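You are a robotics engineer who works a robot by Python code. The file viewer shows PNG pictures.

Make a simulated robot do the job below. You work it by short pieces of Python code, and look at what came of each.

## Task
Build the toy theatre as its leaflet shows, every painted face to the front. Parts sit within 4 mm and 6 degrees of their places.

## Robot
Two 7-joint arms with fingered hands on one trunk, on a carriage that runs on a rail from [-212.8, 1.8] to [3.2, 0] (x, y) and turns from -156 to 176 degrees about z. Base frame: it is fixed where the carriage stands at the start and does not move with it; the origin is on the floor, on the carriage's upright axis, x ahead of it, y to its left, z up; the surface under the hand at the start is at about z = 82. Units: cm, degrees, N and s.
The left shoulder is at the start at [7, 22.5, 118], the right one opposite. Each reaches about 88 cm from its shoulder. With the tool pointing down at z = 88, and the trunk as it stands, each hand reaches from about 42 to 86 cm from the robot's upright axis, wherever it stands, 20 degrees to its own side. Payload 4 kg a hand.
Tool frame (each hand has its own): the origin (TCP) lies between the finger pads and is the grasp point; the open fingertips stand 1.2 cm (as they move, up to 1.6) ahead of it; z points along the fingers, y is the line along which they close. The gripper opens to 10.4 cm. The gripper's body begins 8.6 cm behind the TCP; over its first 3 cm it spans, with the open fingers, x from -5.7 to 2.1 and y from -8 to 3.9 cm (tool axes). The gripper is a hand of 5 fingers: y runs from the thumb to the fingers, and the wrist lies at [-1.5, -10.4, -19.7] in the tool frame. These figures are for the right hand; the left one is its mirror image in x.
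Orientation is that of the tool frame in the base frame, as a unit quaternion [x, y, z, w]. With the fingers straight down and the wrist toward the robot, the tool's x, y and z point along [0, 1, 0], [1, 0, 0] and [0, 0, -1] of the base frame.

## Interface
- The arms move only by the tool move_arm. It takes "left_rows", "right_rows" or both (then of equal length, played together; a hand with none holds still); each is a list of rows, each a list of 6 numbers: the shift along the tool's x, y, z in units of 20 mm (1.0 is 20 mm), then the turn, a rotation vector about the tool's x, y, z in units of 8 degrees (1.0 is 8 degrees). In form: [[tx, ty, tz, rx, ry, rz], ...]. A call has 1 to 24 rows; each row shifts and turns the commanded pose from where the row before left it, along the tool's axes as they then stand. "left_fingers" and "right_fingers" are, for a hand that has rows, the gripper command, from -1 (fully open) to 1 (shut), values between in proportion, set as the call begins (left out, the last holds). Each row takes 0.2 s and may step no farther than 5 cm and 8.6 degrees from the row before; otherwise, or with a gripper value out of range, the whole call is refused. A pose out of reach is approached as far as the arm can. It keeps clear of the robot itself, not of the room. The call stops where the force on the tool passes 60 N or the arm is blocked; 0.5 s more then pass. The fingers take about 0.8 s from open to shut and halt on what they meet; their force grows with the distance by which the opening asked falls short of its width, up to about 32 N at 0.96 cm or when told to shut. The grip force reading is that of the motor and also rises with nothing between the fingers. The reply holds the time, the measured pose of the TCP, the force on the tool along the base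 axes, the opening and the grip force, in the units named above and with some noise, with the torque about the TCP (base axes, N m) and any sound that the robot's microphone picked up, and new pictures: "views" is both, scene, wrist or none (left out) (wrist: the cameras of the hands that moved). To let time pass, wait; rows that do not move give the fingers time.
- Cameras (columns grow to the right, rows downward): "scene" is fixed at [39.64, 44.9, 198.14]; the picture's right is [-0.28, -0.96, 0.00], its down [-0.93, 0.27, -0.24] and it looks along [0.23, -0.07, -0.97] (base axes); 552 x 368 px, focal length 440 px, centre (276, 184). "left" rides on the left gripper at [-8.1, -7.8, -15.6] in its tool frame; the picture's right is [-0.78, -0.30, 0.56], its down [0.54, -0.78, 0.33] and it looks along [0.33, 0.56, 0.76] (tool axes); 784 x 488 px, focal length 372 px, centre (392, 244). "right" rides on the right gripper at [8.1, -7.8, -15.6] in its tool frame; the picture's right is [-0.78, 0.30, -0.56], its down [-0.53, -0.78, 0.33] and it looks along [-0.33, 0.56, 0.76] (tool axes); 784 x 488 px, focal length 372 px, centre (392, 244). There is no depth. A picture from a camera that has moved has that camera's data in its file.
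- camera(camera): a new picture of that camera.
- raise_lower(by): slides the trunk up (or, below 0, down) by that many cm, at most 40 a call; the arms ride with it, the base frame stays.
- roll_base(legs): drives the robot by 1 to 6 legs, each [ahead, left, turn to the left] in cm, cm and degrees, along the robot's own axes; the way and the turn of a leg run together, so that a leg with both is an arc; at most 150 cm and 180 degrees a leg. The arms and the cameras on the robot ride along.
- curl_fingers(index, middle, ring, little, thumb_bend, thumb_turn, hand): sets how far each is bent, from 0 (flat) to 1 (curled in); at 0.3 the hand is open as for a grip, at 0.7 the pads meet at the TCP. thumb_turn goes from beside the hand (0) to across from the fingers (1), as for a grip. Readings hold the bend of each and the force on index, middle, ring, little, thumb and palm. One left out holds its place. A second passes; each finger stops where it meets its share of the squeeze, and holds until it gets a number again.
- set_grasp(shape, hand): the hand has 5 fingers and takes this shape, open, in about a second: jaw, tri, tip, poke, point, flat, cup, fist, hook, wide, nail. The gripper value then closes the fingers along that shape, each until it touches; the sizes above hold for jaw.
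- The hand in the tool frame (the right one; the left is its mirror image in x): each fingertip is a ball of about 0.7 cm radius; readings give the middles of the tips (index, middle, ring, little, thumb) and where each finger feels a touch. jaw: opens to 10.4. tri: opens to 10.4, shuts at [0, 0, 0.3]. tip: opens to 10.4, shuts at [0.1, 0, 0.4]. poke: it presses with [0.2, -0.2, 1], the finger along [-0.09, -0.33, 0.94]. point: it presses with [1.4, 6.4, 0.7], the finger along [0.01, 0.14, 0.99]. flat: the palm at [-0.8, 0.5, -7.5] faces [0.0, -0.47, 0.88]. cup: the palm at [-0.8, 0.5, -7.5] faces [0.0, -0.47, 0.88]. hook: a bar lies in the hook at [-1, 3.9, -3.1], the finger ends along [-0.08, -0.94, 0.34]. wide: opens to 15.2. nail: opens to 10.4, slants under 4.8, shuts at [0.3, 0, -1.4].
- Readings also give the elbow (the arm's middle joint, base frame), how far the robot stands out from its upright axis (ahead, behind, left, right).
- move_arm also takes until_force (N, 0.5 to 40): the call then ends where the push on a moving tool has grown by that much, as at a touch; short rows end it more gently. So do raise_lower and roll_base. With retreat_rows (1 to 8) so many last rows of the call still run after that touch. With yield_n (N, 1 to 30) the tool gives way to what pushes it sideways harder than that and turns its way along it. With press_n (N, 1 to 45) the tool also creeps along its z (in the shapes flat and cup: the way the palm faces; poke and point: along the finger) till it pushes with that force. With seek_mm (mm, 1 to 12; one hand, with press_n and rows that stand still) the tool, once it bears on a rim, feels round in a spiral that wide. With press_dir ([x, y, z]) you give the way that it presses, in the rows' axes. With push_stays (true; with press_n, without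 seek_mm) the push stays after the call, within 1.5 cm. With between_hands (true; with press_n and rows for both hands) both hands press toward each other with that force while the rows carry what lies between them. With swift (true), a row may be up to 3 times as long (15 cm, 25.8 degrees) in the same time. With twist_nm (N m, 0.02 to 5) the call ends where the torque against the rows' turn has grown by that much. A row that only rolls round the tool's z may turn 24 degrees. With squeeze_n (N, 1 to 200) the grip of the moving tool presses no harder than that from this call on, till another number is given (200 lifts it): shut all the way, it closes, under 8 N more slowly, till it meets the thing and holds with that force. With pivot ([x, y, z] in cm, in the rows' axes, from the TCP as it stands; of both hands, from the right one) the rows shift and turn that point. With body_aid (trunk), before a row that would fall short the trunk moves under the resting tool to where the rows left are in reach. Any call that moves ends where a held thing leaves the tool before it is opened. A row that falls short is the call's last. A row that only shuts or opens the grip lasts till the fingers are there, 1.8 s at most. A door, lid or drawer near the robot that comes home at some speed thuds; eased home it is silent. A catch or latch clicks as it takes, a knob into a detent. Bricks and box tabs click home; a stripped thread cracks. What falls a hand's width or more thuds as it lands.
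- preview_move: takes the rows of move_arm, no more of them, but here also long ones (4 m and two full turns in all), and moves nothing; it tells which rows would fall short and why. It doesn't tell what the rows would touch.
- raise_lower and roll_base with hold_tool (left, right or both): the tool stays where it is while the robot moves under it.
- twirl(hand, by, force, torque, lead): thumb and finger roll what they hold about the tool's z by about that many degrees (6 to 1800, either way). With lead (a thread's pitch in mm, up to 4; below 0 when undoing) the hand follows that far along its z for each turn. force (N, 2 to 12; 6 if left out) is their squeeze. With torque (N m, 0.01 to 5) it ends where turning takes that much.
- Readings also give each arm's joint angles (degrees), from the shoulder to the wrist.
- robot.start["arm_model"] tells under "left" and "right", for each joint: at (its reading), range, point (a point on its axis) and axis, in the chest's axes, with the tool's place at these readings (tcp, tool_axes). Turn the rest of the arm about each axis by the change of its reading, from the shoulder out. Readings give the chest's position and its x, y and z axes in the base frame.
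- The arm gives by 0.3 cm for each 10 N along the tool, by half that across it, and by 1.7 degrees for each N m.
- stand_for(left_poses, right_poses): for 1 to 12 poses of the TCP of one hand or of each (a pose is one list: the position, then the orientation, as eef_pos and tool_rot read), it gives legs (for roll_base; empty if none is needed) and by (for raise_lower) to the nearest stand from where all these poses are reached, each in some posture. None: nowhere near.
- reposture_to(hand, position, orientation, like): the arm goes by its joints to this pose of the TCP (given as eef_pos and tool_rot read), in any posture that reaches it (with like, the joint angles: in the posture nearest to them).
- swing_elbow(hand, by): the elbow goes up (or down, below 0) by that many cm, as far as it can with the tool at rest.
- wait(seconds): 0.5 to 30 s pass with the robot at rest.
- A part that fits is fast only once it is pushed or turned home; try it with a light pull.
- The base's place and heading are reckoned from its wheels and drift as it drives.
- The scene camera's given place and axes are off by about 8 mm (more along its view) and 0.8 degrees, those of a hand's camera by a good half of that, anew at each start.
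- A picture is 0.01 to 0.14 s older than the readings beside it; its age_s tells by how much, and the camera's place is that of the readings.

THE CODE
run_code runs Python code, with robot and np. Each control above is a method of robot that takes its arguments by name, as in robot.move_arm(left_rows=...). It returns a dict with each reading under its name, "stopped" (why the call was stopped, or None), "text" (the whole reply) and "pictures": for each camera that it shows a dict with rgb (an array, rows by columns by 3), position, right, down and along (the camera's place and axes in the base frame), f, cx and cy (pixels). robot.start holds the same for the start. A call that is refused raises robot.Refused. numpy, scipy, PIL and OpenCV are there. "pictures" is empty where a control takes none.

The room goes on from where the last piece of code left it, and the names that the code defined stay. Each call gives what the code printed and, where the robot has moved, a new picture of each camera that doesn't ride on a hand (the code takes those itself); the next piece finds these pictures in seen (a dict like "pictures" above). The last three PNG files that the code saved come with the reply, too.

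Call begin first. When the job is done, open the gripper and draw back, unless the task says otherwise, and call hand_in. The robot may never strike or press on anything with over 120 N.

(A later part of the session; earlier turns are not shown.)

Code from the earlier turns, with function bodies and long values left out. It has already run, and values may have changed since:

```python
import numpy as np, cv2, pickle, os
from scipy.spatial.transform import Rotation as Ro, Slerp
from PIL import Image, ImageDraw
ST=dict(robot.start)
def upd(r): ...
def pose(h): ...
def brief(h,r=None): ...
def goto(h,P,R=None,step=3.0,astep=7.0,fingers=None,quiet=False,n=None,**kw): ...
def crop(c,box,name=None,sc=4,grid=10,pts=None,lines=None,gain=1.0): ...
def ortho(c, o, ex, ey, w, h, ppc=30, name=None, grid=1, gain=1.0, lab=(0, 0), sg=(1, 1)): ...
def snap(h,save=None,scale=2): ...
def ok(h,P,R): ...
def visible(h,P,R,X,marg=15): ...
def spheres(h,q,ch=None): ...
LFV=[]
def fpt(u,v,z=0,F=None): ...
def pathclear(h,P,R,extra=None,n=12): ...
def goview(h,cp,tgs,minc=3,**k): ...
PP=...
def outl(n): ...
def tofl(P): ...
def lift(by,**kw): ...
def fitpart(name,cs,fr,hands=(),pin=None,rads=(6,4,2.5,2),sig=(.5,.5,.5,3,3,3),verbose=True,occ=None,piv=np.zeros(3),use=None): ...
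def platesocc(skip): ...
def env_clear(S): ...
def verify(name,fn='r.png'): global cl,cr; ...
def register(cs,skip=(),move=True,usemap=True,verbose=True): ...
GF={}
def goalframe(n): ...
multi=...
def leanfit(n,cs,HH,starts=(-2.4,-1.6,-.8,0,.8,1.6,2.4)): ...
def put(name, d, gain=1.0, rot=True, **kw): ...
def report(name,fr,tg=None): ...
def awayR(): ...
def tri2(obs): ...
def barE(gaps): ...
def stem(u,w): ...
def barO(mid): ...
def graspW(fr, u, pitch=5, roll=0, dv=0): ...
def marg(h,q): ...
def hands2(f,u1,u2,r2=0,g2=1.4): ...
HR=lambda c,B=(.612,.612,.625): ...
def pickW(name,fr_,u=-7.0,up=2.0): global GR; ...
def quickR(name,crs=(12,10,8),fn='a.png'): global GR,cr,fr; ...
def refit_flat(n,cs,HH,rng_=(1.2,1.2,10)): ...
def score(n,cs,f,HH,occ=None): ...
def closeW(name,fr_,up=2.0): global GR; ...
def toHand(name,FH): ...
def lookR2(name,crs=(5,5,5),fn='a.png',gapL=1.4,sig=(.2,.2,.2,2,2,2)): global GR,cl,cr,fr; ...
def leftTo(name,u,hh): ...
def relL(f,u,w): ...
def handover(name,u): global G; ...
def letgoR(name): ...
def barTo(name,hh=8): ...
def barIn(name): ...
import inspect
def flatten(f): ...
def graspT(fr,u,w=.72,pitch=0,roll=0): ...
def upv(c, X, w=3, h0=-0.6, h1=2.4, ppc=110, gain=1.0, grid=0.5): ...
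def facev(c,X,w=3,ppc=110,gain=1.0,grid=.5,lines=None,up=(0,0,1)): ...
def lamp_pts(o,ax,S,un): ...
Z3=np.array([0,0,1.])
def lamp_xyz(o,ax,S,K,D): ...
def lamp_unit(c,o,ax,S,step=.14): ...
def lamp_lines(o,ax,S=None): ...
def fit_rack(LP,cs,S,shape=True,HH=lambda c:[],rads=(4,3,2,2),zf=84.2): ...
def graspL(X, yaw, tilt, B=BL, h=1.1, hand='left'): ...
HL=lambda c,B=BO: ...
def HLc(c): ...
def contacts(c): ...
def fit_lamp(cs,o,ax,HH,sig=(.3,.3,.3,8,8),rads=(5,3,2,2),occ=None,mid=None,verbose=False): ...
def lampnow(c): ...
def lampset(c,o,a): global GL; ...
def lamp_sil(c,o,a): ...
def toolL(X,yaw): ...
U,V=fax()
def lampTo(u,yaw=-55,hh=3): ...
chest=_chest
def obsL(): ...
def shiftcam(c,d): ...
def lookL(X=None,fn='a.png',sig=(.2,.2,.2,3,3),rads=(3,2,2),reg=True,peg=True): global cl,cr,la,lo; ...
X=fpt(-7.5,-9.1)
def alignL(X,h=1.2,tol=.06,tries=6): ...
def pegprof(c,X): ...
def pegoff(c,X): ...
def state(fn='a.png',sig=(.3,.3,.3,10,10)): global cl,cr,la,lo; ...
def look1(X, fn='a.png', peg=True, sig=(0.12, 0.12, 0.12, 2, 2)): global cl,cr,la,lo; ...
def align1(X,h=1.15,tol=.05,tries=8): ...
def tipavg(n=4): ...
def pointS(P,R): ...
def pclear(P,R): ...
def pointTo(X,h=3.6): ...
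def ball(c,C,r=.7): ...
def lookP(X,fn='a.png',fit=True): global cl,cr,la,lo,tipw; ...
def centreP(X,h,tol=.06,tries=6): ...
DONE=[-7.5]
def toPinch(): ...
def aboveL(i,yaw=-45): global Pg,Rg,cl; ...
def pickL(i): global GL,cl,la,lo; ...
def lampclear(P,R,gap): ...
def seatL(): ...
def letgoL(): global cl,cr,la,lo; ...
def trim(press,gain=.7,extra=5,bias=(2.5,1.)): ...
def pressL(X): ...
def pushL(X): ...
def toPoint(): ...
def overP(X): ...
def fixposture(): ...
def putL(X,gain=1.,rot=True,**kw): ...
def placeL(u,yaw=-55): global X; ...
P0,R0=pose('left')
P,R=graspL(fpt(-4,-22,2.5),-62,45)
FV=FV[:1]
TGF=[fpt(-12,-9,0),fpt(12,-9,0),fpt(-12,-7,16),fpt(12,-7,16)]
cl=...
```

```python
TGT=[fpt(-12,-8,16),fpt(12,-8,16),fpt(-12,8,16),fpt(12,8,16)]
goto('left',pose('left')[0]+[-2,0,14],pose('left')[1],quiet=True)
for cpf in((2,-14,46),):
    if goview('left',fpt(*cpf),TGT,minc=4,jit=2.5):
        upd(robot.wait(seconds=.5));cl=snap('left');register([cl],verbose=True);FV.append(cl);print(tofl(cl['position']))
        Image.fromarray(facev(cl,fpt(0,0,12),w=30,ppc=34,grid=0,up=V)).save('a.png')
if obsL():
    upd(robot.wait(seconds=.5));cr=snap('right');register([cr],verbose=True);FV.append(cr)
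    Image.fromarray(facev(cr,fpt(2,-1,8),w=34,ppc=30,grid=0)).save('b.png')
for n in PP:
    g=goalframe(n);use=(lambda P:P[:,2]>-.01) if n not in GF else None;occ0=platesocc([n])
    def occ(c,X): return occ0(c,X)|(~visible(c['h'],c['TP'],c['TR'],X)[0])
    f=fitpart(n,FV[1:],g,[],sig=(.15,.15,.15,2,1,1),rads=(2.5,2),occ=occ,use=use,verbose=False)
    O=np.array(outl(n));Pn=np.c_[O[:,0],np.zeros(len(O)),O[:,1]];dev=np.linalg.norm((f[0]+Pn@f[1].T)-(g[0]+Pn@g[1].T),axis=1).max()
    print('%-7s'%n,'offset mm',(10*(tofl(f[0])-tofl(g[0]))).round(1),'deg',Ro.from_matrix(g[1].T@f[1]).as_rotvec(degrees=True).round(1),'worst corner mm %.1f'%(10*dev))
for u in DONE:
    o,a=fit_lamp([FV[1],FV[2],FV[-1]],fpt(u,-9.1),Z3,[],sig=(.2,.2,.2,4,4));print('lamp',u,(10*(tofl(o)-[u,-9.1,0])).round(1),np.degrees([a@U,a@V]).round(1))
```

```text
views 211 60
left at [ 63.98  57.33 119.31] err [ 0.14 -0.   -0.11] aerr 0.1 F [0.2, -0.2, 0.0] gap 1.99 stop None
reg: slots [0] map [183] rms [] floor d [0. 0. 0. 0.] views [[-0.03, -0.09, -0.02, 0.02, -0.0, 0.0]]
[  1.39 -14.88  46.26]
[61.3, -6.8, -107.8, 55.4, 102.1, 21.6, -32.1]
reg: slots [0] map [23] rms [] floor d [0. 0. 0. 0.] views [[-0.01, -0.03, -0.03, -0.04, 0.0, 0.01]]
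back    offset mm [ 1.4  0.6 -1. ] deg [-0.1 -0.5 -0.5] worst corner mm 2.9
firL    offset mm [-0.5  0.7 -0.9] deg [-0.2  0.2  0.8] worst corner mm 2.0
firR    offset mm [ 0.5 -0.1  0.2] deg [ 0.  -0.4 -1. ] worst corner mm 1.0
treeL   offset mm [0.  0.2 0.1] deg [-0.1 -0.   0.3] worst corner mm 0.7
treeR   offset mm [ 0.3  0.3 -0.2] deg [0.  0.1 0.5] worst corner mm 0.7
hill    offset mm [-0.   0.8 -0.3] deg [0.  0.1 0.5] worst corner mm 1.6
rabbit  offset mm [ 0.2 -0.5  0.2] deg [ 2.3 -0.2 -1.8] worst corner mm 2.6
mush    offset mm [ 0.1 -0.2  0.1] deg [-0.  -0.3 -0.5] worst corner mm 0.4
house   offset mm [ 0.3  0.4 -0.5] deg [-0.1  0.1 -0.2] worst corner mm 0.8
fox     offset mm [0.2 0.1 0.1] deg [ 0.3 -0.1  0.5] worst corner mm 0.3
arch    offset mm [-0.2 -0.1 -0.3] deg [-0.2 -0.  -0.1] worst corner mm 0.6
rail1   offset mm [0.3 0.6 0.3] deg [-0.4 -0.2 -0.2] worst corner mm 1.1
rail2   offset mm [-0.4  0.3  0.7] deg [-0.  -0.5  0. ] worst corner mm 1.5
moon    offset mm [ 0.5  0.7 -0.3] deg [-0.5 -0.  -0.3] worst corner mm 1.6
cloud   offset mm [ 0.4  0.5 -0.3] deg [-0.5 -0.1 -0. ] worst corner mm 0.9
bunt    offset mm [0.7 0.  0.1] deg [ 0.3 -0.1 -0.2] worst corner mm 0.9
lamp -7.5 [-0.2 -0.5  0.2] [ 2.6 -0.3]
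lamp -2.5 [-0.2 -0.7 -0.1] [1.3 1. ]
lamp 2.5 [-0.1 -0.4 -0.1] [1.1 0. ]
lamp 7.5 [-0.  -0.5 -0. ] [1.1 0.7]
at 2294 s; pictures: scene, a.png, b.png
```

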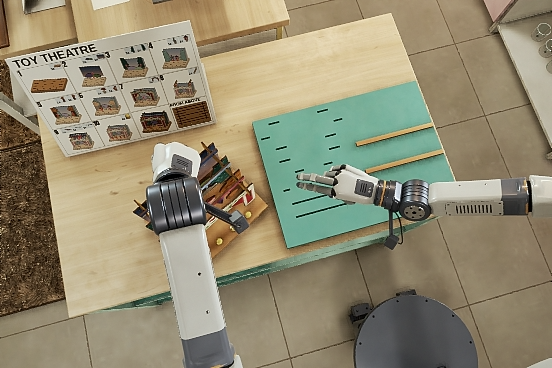

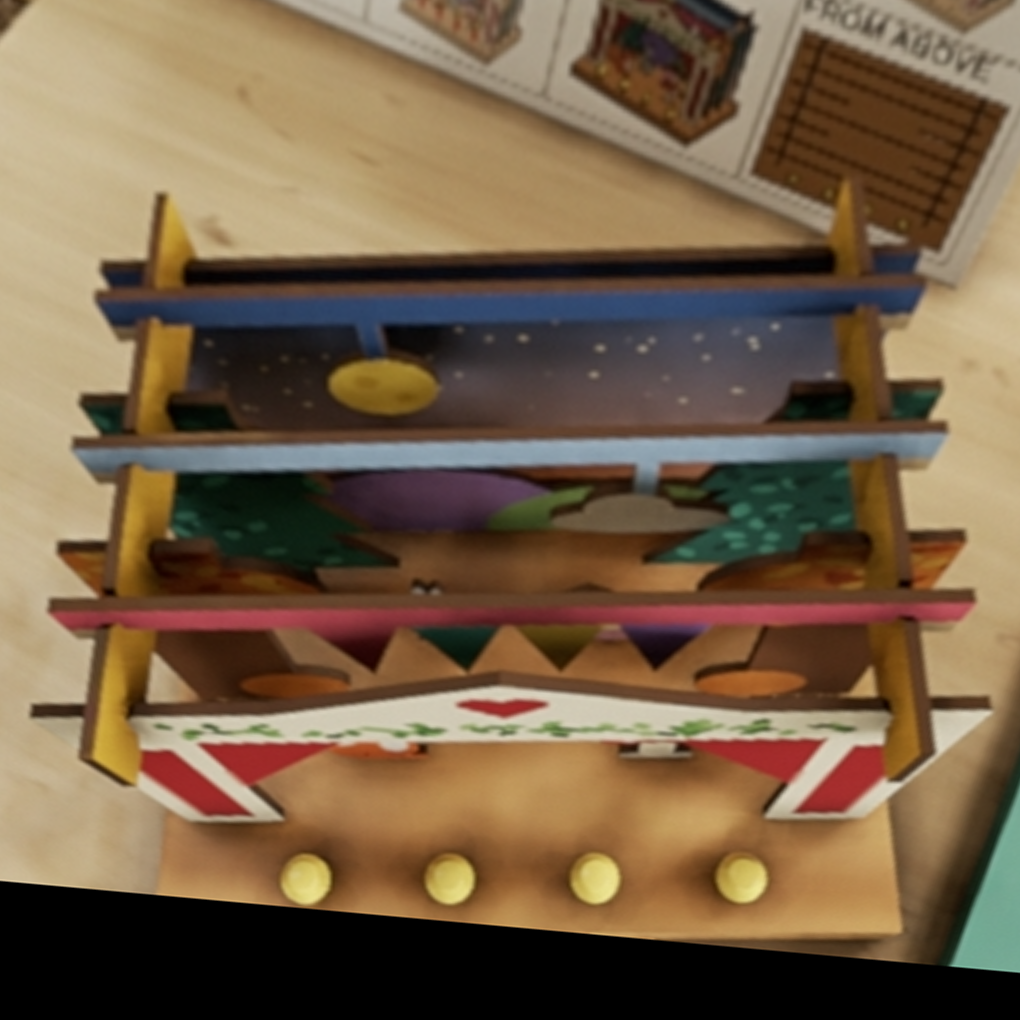

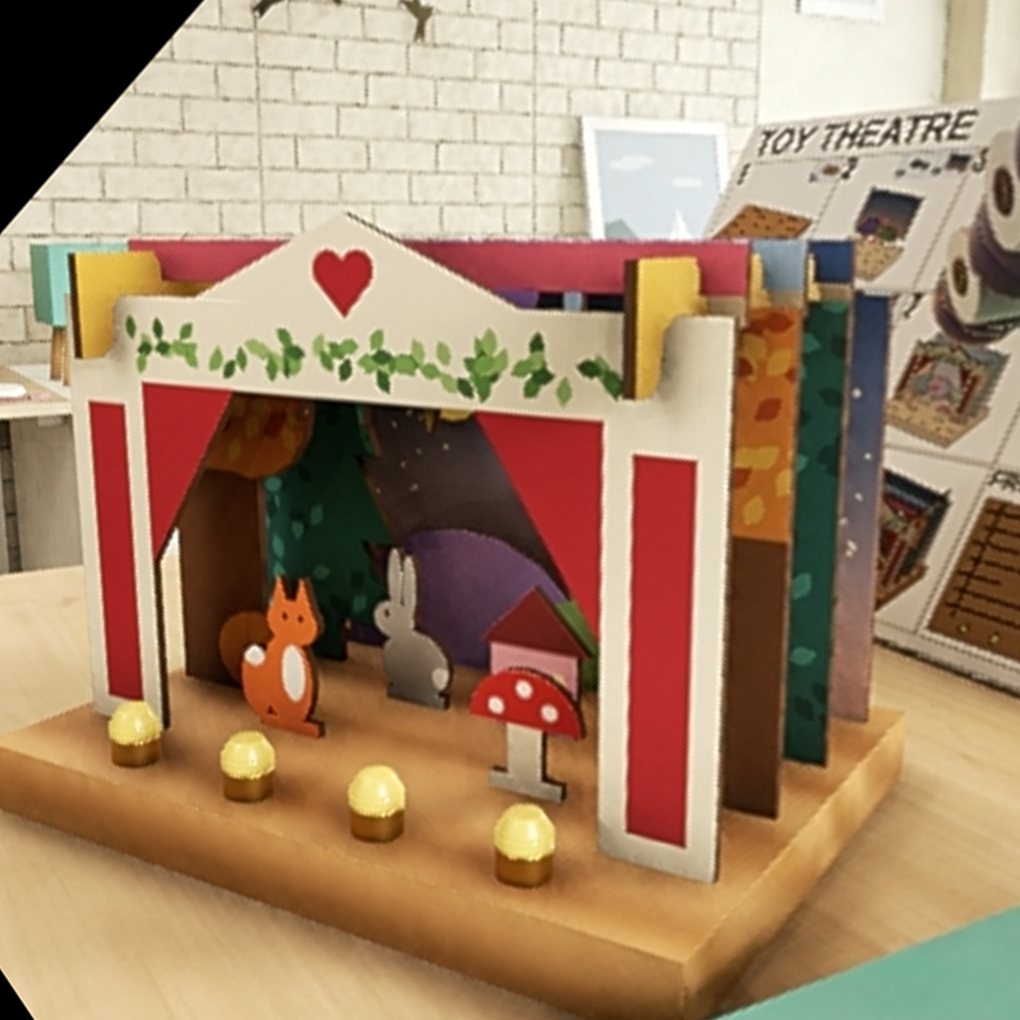

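```python
awayR()
P0,R0=pose('left')
for P,R in((P0+[-4,0,3],R0),(np.array([38,50,114.]),R0)):
    pc=pathclear('left',P,R,None);print(pc)
    if pc.min()>2.5 and ok('left',P,R): goto('left',P,R,step=2.5,quiet=True)
for h in('left','right'): upd(robot.set_grasp(shape='jaw',hand=h))
upd(robot.move_arm(left_rows=[[0]*6]*4,right_rows=[[0]*6]*4,left_fingers=-1,right_fingers=-1));upd(robot.wait(seconds=3))
brief('left');brief('right');print([round(env_clear(spheres(h,ST[h+'_joint angles'])),1) for h in('left','right')])
c=snap('scene');crop(c,(110,110,310,300),'a.png',sc=5,grid=0)
```

```text
[13.61 31.  ]
[12.96 31.  ]
left pos [ 37.69  49.87 113.92] F [0.1, -0.1, -0.8] M [-0.01, -0.03, 0.01] gap 9.86 ff [0.0, 0.0, 0.1, 0.1, 0.0, 0.1] stop None
right pos [ 55.16  -3.82 112.7 ] F [-0.4, -0.3, -0.9] M [0.0, 0.0, -0.03] gap 9.76 ff [0.0, 0.0, 0.1, 0.1, 0.0, 0.0] stop None
[np.float64(16.2), np.float64(22.4)]
at 2310 s; pictures: scene, a.png
```

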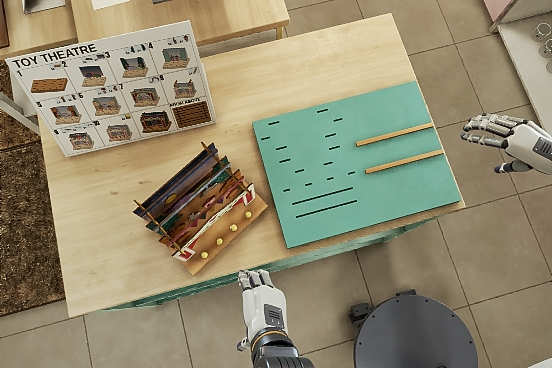

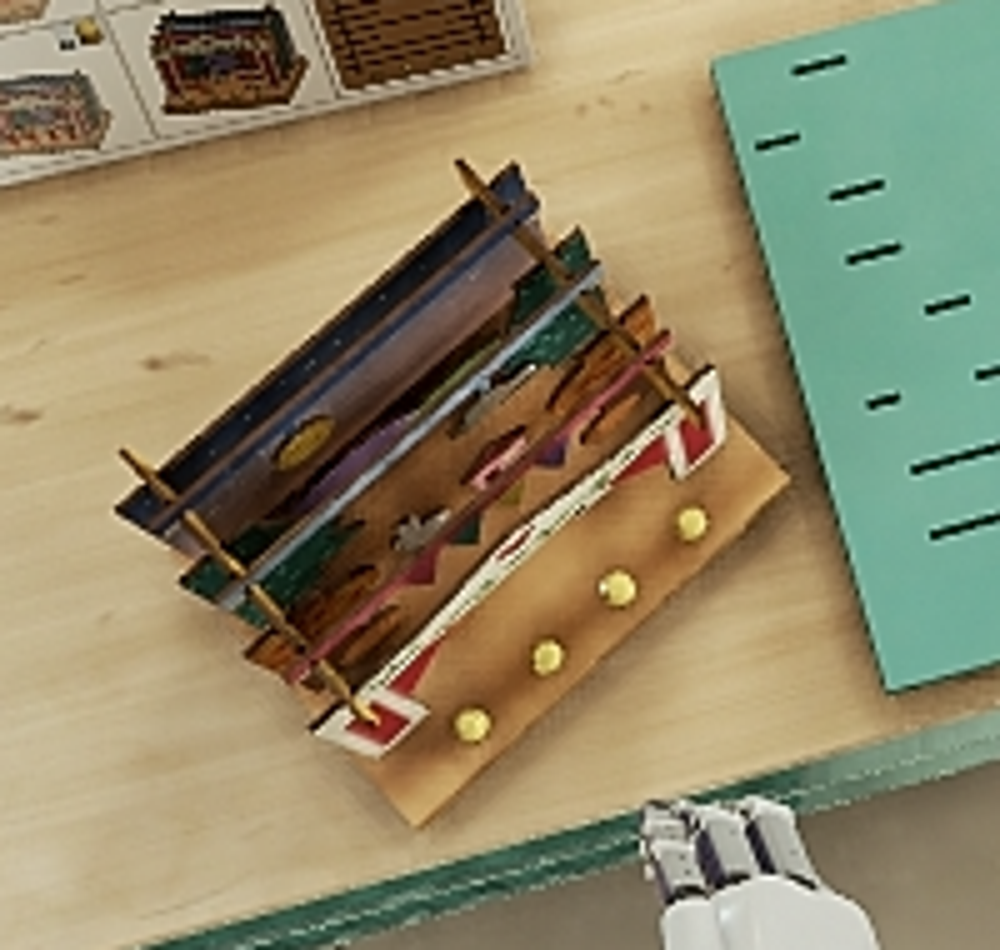

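Request:
hand_in()

```text
Handed in.
```

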